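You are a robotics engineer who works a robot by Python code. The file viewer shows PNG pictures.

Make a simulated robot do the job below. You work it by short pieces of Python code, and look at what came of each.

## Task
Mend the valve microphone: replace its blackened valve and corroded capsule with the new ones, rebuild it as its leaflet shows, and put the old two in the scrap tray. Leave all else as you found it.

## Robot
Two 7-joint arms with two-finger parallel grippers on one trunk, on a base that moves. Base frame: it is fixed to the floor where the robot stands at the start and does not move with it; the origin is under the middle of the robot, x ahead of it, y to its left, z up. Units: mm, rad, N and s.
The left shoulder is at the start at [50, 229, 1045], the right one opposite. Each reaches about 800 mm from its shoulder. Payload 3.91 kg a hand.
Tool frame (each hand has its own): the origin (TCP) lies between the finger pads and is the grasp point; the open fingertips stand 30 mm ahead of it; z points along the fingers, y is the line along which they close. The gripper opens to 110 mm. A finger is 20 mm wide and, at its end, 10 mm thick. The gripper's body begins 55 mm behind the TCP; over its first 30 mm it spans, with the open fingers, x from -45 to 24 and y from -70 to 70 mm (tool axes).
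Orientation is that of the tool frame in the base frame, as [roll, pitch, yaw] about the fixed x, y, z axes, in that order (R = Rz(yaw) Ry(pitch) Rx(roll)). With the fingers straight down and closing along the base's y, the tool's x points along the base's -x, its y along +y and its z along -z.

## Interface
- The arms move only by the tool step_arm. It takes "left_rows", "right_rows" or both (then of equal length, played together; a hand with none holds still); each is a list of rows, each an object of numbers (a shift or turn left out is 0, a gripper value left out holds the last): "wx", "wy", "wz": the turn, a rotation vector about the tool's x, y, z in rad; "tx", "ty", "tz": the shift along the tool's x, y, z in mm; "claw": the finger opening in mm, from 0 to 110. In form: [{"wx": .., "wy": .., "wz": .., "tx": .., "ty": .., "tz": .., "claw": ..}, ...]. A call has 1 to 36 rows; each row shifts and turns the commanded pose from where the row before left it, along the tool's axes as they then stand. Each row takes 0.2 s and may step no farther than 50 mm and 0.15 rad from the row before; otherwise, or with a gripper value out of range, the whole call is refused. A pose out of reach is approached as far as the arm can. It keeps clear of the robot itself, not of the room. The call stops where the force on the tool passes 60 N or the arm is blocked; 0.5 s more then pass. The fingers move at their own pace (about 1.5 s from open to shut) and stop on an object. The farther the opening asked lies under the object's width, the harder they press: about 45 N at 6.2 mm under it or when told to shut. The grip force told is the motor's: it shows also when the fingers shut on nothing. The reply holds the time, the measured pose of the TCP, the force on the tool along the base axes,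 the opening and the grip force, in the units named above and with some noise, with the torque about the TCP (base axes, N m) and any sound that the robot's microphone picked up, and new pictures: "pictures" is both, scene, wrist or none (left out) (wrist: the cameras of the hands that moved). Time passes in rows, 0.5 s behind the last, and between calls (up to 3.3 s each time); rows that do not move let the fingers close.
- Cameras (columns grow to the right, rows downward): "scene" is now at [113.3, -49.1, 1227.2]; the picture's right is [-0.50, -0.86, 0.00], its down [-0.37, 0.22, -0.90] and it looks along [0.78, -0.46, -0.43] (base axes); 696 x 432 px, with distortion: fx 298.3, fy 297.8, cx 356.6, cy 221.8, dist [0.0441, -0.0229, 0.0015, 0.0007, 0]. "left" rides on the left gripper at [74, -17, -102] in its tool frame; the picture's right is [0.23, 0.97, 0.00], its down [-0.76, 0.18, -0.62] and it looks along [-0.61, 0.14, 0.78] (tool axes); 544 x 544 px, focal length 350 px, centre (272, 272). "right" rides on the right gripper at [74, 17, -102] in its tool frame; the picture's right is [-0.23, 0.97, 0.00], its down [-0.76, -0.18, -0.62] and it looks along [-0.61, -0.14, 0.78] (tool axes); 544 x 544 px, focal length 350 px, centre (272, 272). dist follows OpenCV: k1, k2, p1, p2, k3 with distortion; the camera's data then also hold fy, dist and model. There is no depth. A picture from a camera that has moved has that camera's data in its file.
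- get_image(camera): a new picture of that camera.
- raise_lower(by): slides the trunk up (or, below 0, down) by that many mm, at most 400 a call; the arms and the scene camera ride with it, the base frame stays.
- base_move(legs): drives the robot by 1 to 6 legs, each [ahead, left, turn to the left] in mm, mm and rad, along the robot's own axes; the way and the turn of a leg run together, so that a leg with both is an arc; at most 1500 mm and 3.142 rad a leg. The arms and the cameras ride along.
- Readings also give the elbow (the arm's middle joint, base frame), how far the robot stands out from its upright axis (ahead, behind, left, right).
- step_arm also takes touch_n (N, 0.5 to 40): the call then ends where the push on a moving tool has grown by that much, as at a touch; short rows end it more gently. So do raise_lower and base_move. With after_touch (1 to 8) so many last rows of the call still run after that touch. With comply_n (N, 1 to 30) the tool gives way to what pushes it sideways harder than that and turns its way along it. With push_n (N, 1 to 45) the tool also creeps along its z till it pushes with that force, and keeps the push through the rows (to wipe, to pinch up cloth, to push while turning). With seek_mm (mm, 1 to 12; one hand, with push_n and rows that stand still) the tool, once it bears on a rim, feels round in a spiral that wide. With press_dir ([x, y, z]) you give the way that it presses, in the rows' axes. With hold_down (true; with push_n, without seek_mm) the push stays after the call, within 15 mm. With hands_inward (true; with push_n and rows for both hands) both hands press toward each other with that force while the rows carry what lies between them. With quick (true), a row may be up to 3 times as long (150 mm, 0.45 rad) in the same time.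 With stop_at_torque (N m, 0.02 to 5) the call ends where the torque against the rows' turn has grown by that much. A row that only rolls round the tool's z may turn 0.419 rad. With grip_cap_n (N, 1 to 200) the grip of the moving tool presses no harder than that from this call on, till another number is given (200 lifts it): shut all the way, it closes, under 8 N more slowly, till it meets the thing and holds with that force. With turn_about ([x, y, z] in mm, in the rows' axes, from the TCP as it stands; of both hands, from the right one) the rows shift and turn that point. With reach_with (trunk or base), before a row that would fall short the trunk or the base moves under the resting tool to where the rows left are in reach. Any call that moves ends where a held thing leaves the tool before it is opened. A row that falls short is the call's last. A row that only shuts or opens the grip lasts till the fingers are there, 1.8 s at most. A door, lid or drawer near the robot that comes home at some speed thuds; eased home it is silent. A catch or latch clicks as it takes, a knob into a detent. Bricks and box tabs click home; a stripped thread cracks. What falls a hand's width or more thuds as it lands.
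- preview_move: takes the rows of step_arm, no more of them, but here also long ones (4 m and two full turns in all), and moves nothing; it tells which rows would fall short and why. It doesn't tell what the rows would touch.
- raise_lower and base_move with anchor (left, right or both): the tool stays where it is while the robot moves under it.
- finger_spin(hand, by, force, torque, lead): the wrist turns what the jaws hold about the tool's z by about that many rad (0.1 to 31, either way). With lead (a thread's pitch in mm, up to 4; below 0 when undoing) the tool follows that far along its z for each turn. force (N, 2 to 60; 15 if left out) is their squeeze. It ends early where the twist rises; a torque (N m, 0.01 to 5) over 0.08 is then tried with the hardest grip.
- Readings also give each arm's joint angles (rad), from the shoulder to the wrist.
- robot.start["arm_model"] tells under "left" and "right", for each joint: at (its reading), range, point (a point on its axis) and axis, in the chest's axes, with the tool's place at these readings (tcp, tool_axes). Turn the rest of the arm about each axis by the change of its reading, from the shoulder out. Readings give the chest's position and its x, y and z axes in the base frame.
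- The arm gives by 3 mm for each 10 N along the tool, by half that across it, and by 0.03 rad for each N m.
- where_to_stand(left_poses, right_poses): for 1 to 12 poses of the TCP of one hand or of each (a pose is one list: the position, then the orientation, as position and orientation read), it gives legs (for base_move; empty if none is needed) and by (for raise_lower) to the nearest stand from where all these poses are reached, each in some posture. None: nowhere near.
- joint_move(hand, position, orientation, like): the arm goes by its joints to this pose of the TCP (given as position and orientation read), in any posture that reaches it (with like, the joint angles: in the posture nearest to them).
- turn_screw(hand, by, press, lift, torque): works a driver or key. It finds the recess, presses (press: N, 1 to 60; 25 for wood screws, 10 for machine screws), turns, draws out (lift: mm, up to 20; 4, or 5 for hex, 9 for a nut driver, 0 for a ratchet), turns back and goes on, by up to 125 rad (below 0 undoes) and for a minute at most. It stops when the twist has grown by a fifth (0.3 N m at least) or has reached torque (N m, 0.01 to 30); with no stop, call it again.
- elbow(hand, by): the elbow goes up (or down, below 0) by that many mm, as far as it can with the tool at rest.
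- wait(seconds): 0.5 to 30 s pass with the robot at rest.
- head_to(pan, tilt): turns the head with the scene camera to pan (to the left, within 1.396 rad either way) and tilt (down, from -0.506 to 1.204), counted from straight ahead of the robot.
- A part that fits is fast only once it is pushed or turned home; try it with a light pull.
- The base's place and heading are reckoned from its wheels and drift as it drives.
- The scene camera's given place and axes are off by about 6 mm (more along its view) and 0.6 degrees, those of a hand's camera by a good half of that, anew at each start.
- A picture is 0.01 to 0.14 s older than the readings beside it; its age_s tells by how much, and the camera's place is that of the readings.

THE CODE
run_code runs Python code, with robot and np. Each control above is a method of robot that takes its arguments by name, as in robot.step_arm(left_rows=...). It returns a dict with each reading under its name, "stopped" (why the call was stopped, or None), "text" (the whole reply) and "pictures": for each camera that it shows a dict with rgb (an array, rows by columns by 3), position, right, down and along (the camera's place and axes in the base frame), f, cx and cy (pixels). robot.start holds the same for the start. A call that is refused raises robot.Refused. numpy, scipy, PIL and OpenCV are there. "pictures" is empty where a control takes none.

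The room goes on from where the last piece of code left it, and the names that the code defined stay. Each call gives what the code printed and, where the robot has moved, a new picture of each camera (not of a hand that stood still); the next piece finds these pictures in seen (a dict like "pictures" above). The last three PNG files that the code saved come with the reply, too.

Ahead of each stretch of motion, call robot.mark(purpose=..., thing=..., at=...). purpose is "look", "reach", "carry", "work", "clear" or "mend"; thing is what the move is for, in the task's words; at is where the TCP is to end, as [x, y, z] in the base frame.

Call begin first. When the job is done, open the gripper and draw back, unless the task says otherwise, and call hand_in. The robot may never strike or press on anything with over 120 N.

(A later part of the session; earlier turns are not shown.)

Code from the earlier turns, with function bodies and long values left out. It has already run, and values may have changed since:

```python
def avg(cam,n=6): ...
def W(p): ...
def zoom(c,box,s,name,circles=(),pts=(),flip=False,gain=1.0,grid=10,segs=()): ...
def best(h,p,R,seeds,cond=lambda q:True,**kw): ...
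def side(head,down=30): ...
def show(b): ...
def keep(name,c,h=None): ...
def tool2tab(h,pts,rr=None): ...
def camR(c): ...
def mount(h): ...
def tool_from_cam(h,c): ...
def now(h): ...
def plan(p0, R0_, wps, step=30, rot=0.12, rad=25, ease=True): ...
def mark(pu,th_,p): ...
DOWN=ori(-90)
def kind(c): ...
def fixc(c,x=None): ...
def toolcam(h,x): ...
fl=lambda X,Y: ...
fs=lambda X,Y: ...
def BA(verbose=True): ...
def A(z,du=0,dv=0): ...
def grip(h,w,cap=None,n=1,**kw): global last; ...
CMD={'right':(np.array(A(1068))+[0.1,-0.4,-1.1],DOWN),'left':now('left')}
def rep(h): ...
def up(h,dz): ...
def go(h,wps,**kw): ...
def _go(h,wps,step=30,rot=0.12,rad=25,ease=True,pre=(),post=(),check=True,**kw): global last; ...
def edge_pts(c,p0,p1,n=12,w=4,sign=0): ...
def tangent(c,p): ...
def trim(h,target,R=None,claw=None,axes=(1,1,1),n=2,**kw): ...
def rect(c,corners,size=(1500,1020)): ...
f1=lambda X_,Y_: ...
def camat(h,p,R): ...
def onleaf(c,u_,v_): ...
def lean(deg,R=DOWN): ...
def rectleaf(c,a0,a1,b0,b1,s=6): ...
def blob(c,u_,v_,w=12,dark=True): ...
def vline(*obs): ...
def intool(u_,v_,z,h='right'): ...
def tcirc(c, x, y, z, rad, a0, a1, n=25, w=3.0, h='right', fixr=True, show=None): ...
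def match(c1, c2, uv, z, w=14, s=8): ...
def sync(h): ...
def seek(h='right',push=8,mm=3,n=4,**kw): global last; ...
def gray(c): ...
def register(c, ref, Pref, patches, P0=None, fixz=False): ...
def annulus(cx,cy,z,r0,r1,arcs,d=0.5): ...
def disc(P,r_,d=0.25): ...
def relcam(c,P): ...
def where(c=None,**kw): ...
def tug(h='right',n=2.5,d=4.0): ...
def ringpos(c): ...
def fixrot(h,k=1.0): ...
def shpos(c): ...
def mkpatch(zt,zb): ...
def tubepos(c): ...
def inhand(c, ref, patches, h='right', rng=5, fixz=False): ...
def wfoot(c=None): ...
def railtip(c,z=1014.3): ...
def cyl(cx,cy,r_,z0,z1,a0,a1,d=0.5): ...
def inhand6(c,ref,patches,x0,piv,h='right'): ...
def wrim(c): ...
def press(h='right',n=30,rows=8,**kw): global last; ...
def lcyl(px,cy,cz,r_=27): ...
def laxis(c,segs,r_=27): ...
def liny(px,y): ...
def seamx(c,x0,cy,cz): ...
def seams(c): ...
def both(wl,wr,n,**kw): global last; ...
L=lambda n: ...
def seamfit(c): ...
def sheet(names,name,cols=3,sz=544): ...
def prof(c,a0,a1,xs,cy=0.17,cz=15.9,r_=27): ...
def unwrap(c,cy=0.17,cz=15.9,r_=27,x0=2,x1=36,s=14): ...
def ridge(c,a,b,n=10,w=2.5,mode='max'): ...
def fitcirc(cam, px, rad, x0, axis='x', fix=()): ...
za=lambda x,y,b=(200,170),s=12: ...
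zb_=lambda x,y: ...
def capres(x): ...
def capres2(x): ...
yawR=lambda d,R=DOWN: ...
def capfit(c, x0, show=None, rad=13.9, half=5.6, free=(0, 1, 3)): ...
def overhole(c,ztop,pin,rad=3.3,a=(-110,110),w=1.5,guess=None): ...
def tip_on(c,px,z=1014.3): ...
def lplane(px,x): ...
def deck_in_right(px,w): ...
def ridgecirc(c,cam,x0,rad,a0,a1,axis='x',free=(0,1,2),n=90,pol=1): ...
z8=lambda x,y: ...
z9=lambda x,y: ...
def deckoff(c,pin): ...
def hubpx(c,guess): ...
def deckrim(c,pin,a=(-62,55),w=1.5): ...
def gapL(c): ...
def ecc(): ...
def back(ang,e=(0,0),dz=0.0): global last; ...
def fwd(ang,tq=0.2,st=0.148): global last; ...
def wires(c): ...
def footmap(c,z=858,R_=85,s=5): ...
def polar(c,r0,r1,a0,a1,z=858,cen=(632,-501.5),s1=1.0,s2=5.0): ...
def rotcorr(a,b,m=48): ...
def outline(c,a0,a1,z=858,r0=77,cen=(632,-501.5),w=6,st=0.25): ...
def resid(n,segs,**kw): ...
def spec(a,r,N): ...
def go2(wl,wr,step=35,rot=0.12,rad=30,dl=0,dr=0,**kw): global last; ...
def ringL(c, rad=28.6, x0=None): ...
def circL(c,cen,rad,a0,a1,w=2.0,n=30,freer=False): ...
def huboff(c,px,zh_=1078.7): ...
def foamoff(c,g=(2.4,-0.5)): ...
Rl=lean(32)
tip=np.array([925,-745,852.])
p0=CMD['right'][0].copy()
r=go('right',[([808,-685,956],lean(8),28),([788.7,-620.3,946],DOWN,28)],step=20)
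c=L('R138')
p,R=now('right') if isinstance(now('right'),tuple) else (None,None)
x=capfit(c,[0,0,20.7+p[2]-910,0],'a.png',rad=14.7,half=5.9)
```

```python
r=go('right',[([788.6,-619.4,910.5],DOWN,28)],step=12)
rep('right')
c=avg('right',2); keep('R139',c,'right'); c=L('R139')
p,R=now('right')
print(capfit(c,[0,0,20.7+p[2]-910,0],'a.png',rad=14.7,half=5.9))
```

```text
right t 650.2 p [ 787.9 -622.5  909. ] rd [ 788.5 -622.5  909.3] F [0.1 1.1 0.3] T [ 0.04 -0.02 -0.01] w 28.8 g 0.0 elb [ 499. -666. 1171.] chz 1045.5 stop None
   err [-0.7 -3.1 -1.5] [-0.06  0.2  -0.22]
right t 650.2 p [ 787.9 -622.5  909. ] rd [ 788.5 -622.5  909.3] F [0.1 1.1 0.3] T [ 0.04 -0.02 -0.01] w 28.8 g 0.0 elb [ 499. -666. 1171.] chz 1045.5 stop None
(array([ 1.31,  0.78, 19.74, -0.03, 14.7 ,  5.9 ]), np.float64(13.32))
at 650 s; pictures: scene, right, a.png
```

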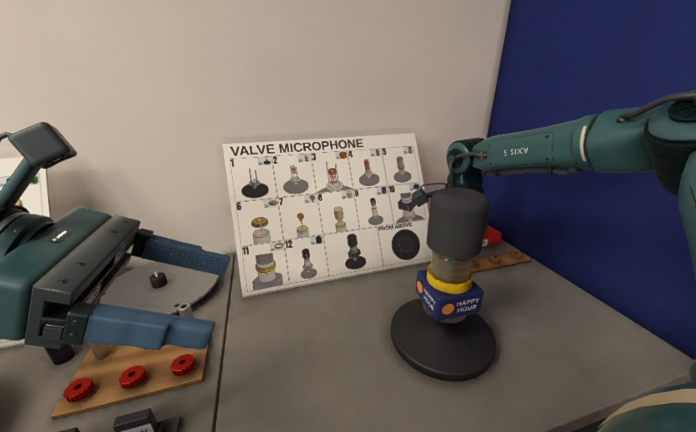

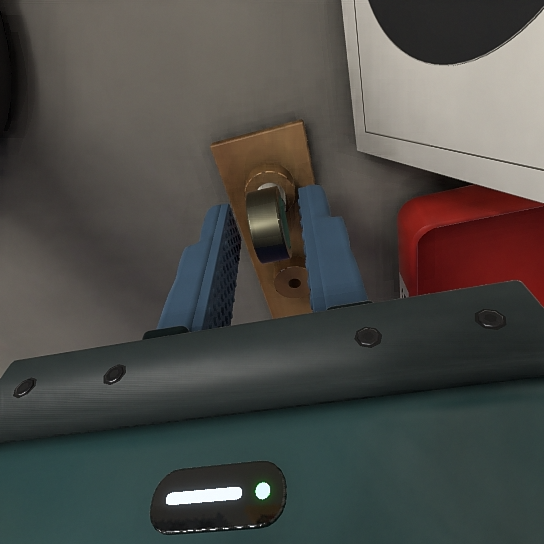

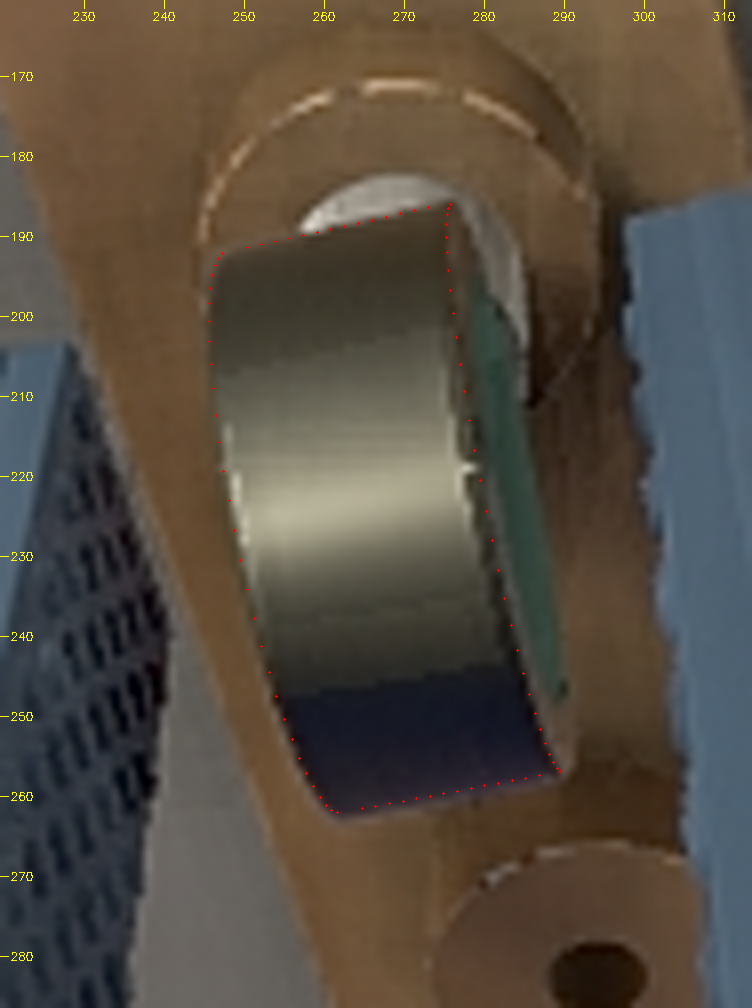

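```python
c7=fixc(L('R137'))
def bp(c,px,py,z):
    d=np.array(c['along'])+np.array(c['right'])*(px-c['cx'])/c['f']+np.array(c['down'])*(py-c['cy'])/c['f']
    o=np.array(c['position']); P=o+d*(z-o[2])/d[2]
    o0=W([0,0,0]); ex=W([1,0,0])-o0; ey=W([0,1,0])-o0
    return np.array([(P-o0)@ex,(P-o0)@ey,P[2]])
print(bp(c7,298,159,864),bp(c7,215,187,864))
r=grip('right',0,cap=20)
mark('carry','old corroded capsule to the scrap tray',[888,-704,898])
p0=CMD['right'][0].copy()
r=go('right',[(p0+[0,0,16],DOWN,0)],step=5)
c=avg('right',2); keep('R140',c,'right'); c=L('R140')
zoom(fixc(c),(150,100,400,350),4,'a.png')
```

```text
[ 923.134 -745.616  864.   ] [ 868.585 -741.793  864.   ]
right t 651.5 p [ 788.2 -622.4  909. ] rd [ 788.8 -622.4  909.3] F [ 0.6 -0.1  0.4] T [-0.01 -0.03 -0.02] w 11.2 g 17.3 elb [ 499. -666. 1171.] chz 1045.4 stop None
right t 652.8 p [ 786.9 -621.2  926.7] rd [ 787.1 -620.9  926.4] F [ 1.4  0.1 -0.1] T [-0.02  0.01  0.01] w 11.1 g 17.5 elb [ 496. -668. 1174.] chz 1046.8 stop None
   err [-1.7 -1.8  0.2] [-0.1   0.3  -0.15]
at 653 s; pictures: scene, right, a.png
```

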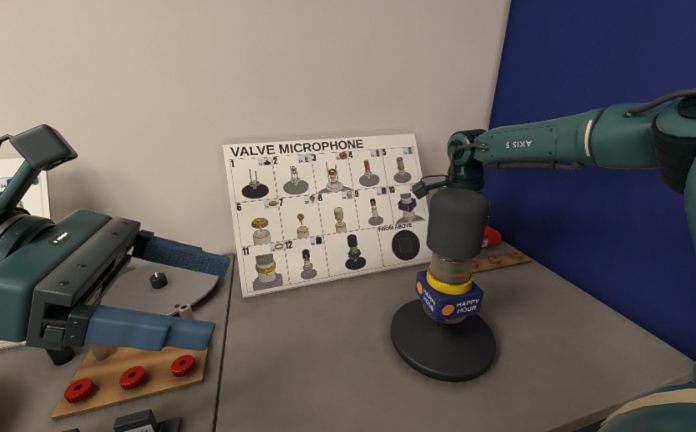

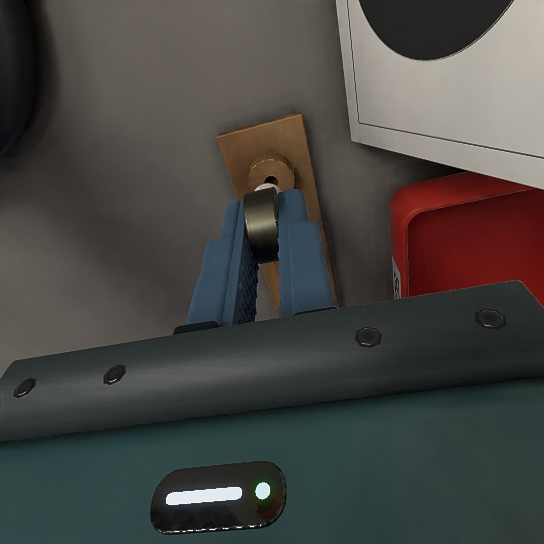

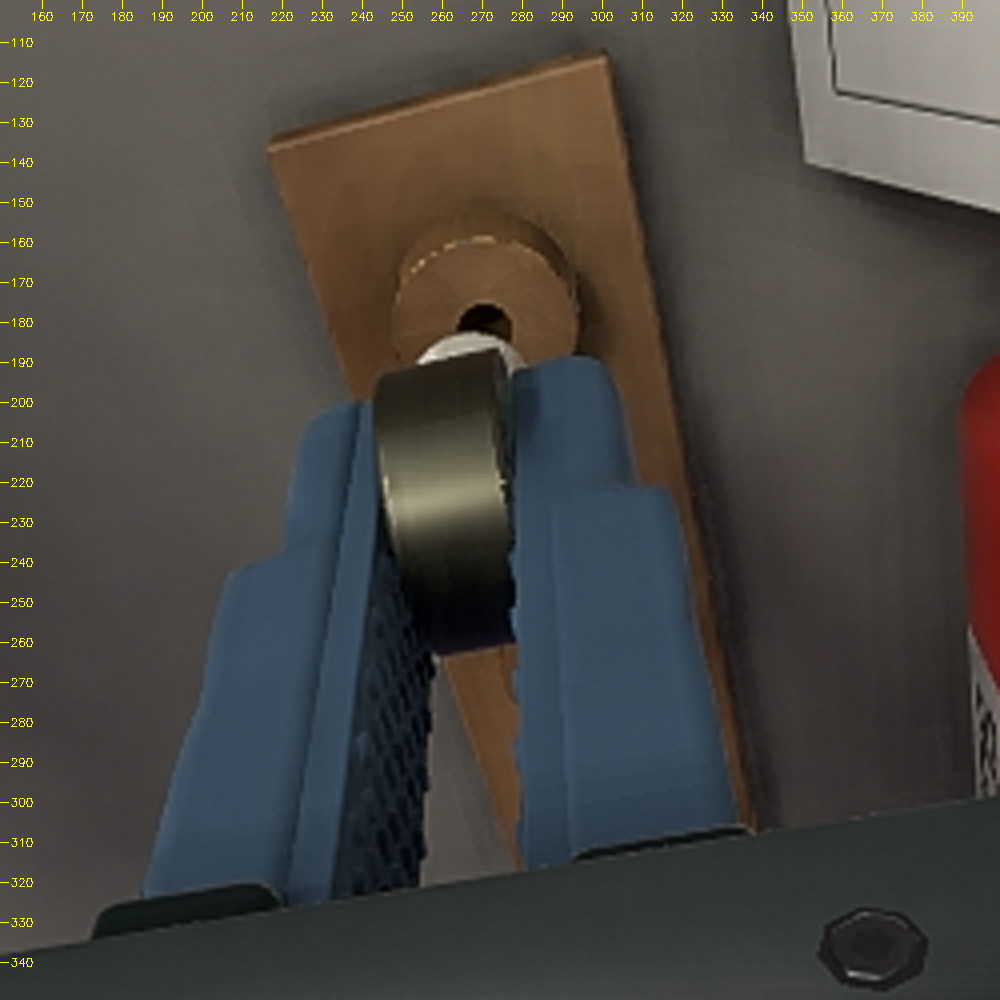

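```python
Rl=lean(34); zt=52
tip=np.array([921,-704,855.5])
pc=tip-zt*Rl[:,2]; print(pc)
wps=[([795,-660,944],lean(4),0),([846,-701,944],lean(21),0),(pc+[0,0,10],Rl,0)]
r=go('right',wps,step=18)
c=avg('right',2); keep('R141',c,'right'); c=L('R141')
zoom(fixc(c),(0,0,544,400),2,'a.png',pts=[tuple(tip)])
```

```text
[ 891.922 -704.     898.61 ]
right t 655.4 p [ 891.7 -706.4  907.9] rd [ 890.8 -705.2  906.8] F [ 0.4 -0.2  0.2] T [-0.04  0.02 -0.01] w 11.1 g 17.5 elb [ 493. -691. 1129.] chz 1046.8 stop None
   err [-0.2 -2.4 -0.7] [-0.29  0.48 -0.12]
at 655 s; pictures: scene, right, a.png
```

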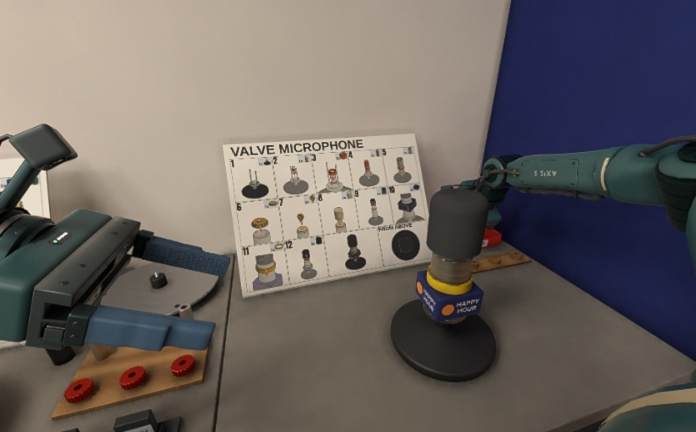

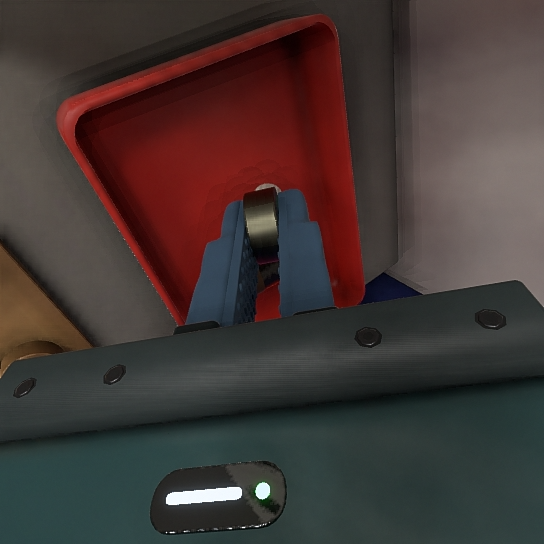

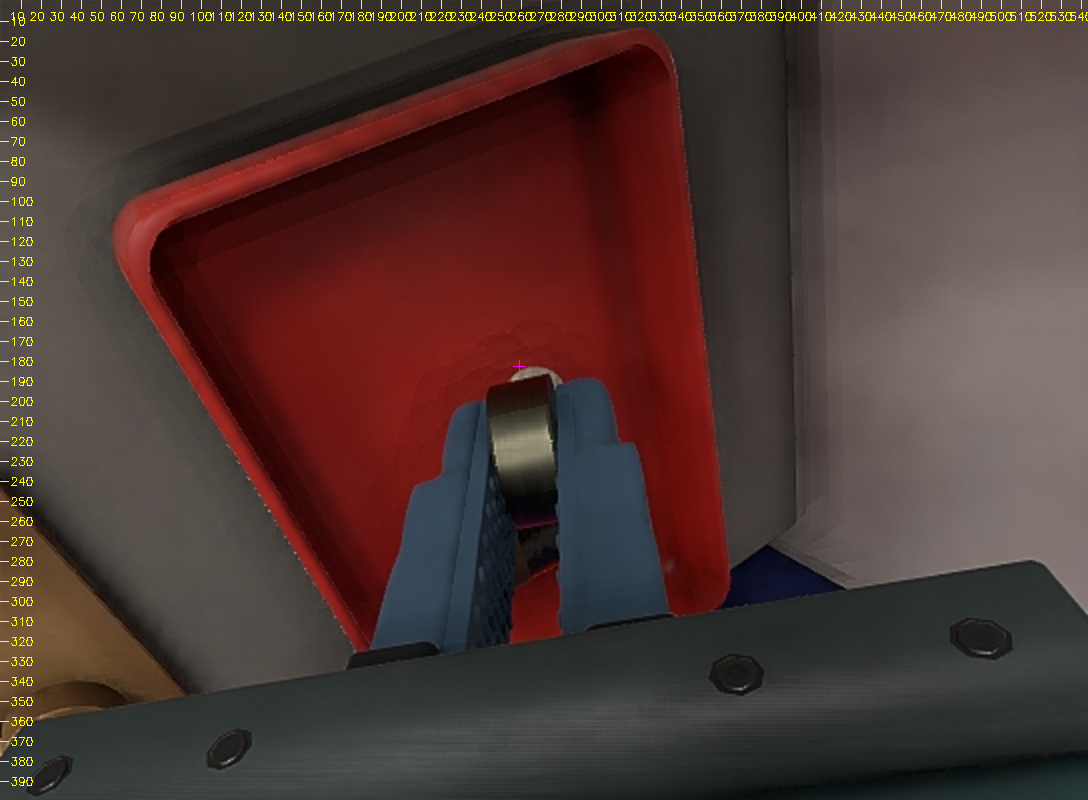

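```python
p0=CMD['right'][0].copy()
r=go('right',[(p0+[0,0,-15],Rl,0)],step=1.6,ease=False,touch_n=2)
```

```text
right t 657.8 p [ 892.1 -704.4  897.6] rd [ 892.4 -706.2  897.8] F [1.5 0.1 1.4] T [-0.   -0.01 -0.01] w 11.1 g 17.8 elb [ 496. -689. 1129.] chz 1046.8 stop stopped in row 9 (right hand): the force on the tool changed by as much as was asked; the commanded pose now lies on the row's line, as far along as the tool got
   > stopped in row 9 (right hand): the force on the tool changed by as much as was asked; the commanded pose now lies on the row's line, as far along as the tool got
at 658 s; pictures: scene, right
```

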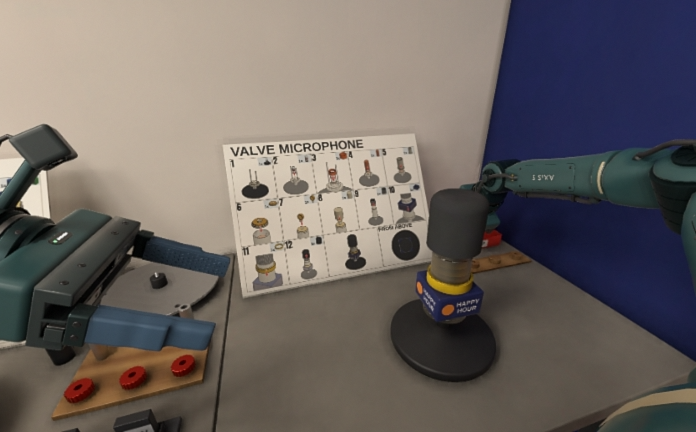

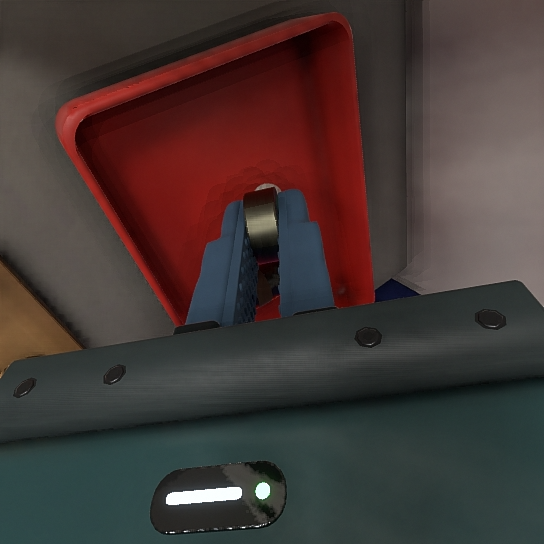

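```python
mark('clear','old corroded capsule',[820,-722,1000])
p0=CMD['right'][0].copy()
r=grip('right',23,n=2)
r=go('right',[(p0-13*Rl[:,2]+[-3,0,-1],Rl,25),(p0-30*Rl[:,2]+[-4,0,2],Rl,28)],step=7)
r=go('right',[([852,-710,955],lean(30),50),([820,-722,1000],lean(26),80)],step=16)
print([l for l in r['text'].split('\n') if 'sound' in l.lower() or 'thud' in l.lower()])
c=avg('right',3); keep('R142',c,'right'); c=L('R142')
zoom(fixc(c),(100,0,450,300),3,'a.png')
cs=avg('scene',4)
zoom(cs,(360,160,540,400),4,'b.png')
```

```text
right t 658.5 p [ 892.1 -704.4  897.5] rd [ 892.4 -706.2  897.7] F [ 0.8 -0.5  0. ] T [ 0.01  0.03 -0.03] w 23.5 g 0.3 elb [ 493. -686. 1129.] chz 1046.8 stop None
right t 660.2 p [ 870.1 -705.4  926.9] rd [ 870.5 -706.8  926.6] F [0.2 1.2 0.1] T [-0.01  0.03 -0.02] w 28.4 g 0.1 elb [ 471. -703. 1136.] chz 1046.8 stop None
   err [-1.1 -1.4  2.4] [-0.34  0.42 -0.03]
right t 662.3 p [ 822.  -723.6 1003.5] rd [ 822.6 -724.9 1004.7] F [ 0.1 -0.2  0.5] T [-0.02  0.    0.01] w 80.2 g 0.1 elb [ 440. -716. 1164.] chz 1046.8 stop None
   err [ 2.  -1.6  3.5] [-0.11  0.25 -0.16]
[]
at 662 s; pictures: scene, right, a.png, b.png
```

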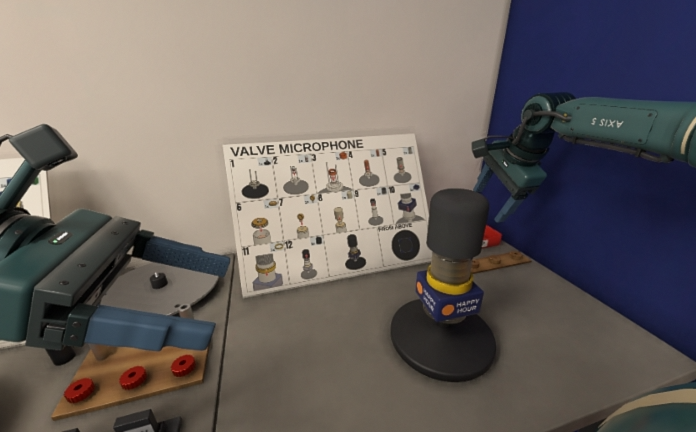

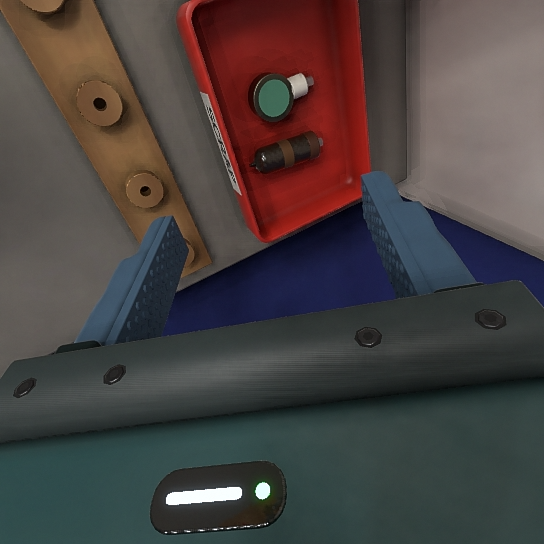

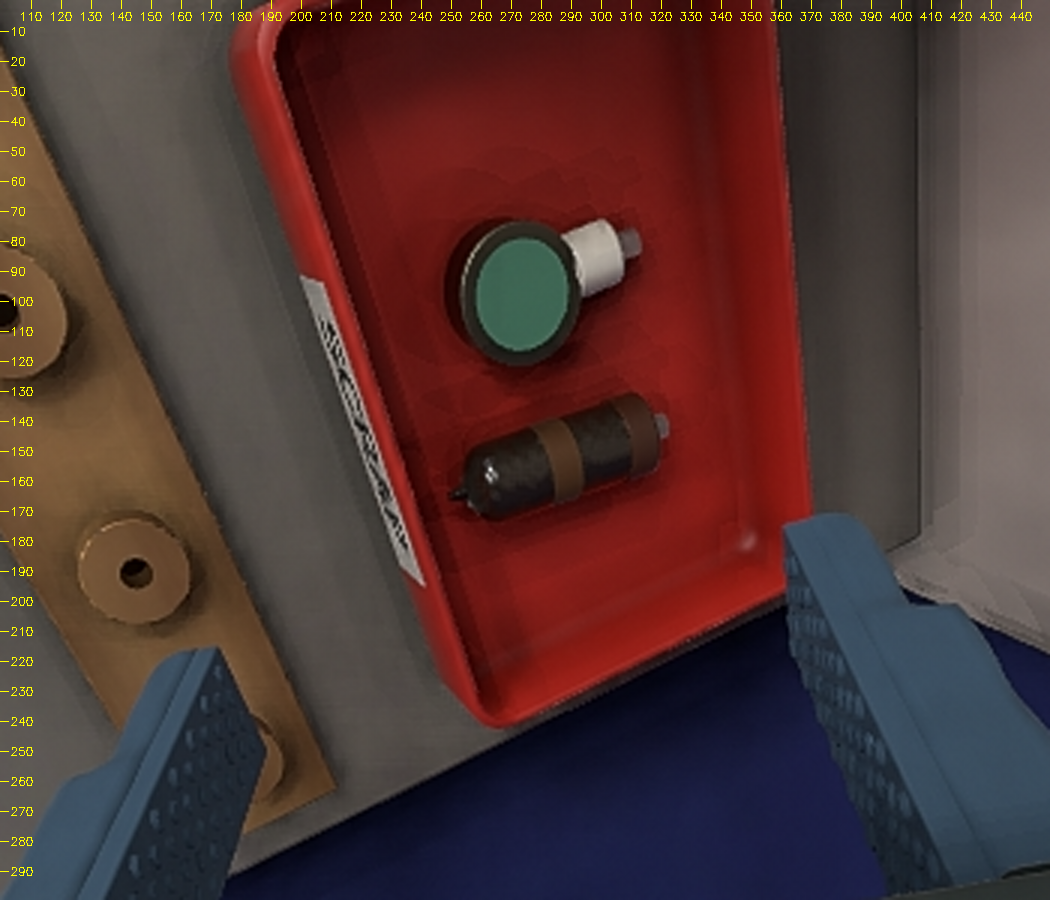

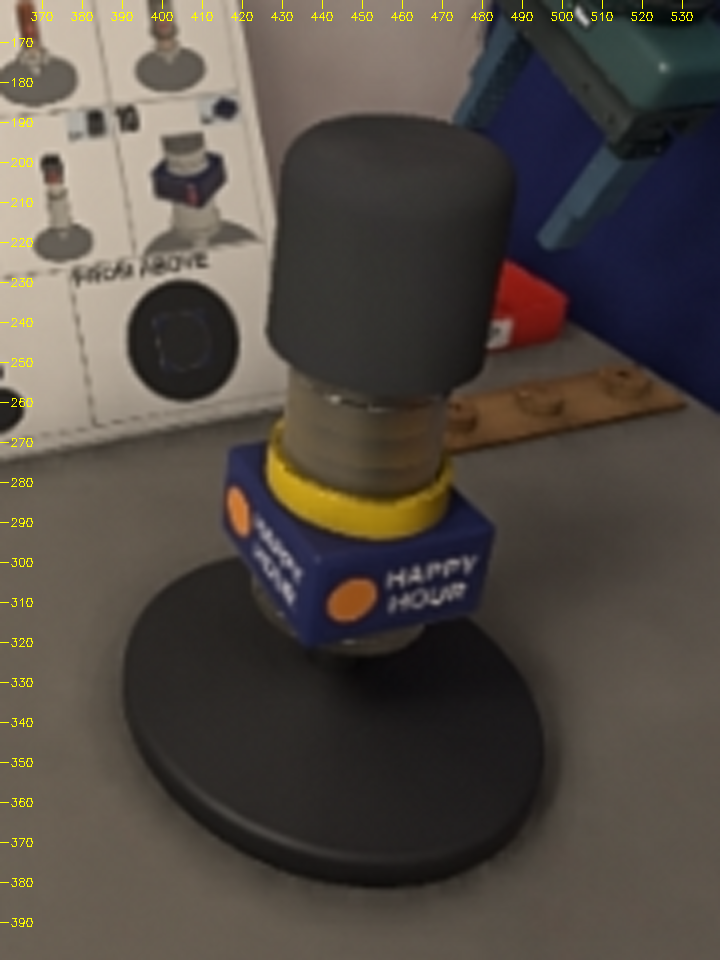

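```python
cs=avg('scene',4)
zoom(cs,(0,0,696,432),2,'a.png')
cl=avg('left',2); keep('Lend',cl,'left')
zoom(fixc(L('Lend')),(0,0,544,544),2,'b.png')
rep('left'); rep('right')
```

```text
left t 662.3 p [ 571.2 -189.5 1061.7] rd [ 569.9 -189.4 1061.4] F [-0.  -1.  -0.8] T [-0.01  0.02  0.01] w 88.0 g 0.1 elb [ 367.  192. 1190.] chz 1046.8 stop None
right t 662.3 p [ 822.  -723.6 1003.5] rd [ 822.6 -724.9 1004.7] F [ 0.1 -0.2  0.5] T [-0.02  0.    0.01] w 80.2 g 0.1 elb [ 440. -716. 1164.] chz 1046.8 stop None
at 662 s; pictures: a.png, b.png
```

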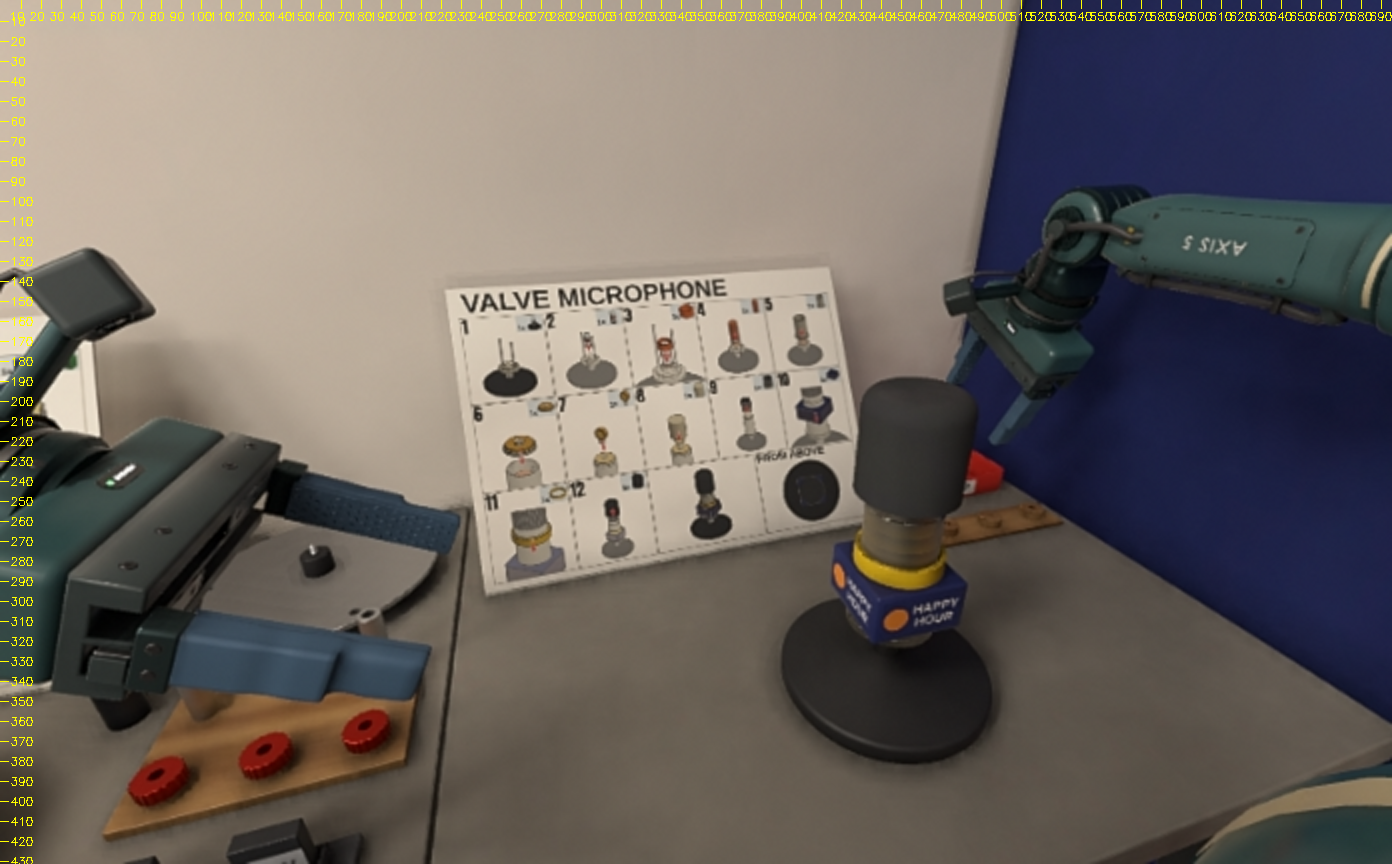

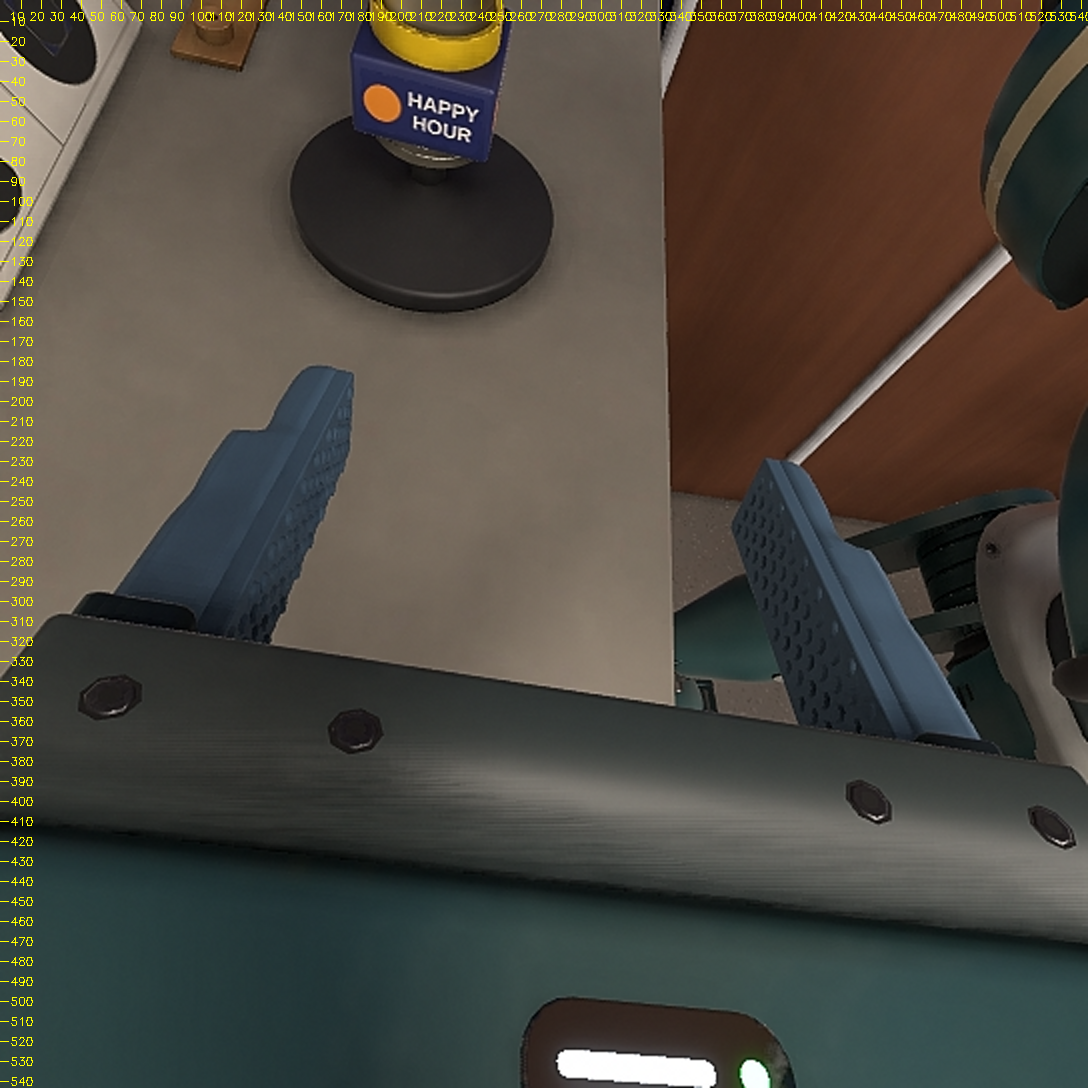

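Request:
hand_in()

```text
Handed in.
```

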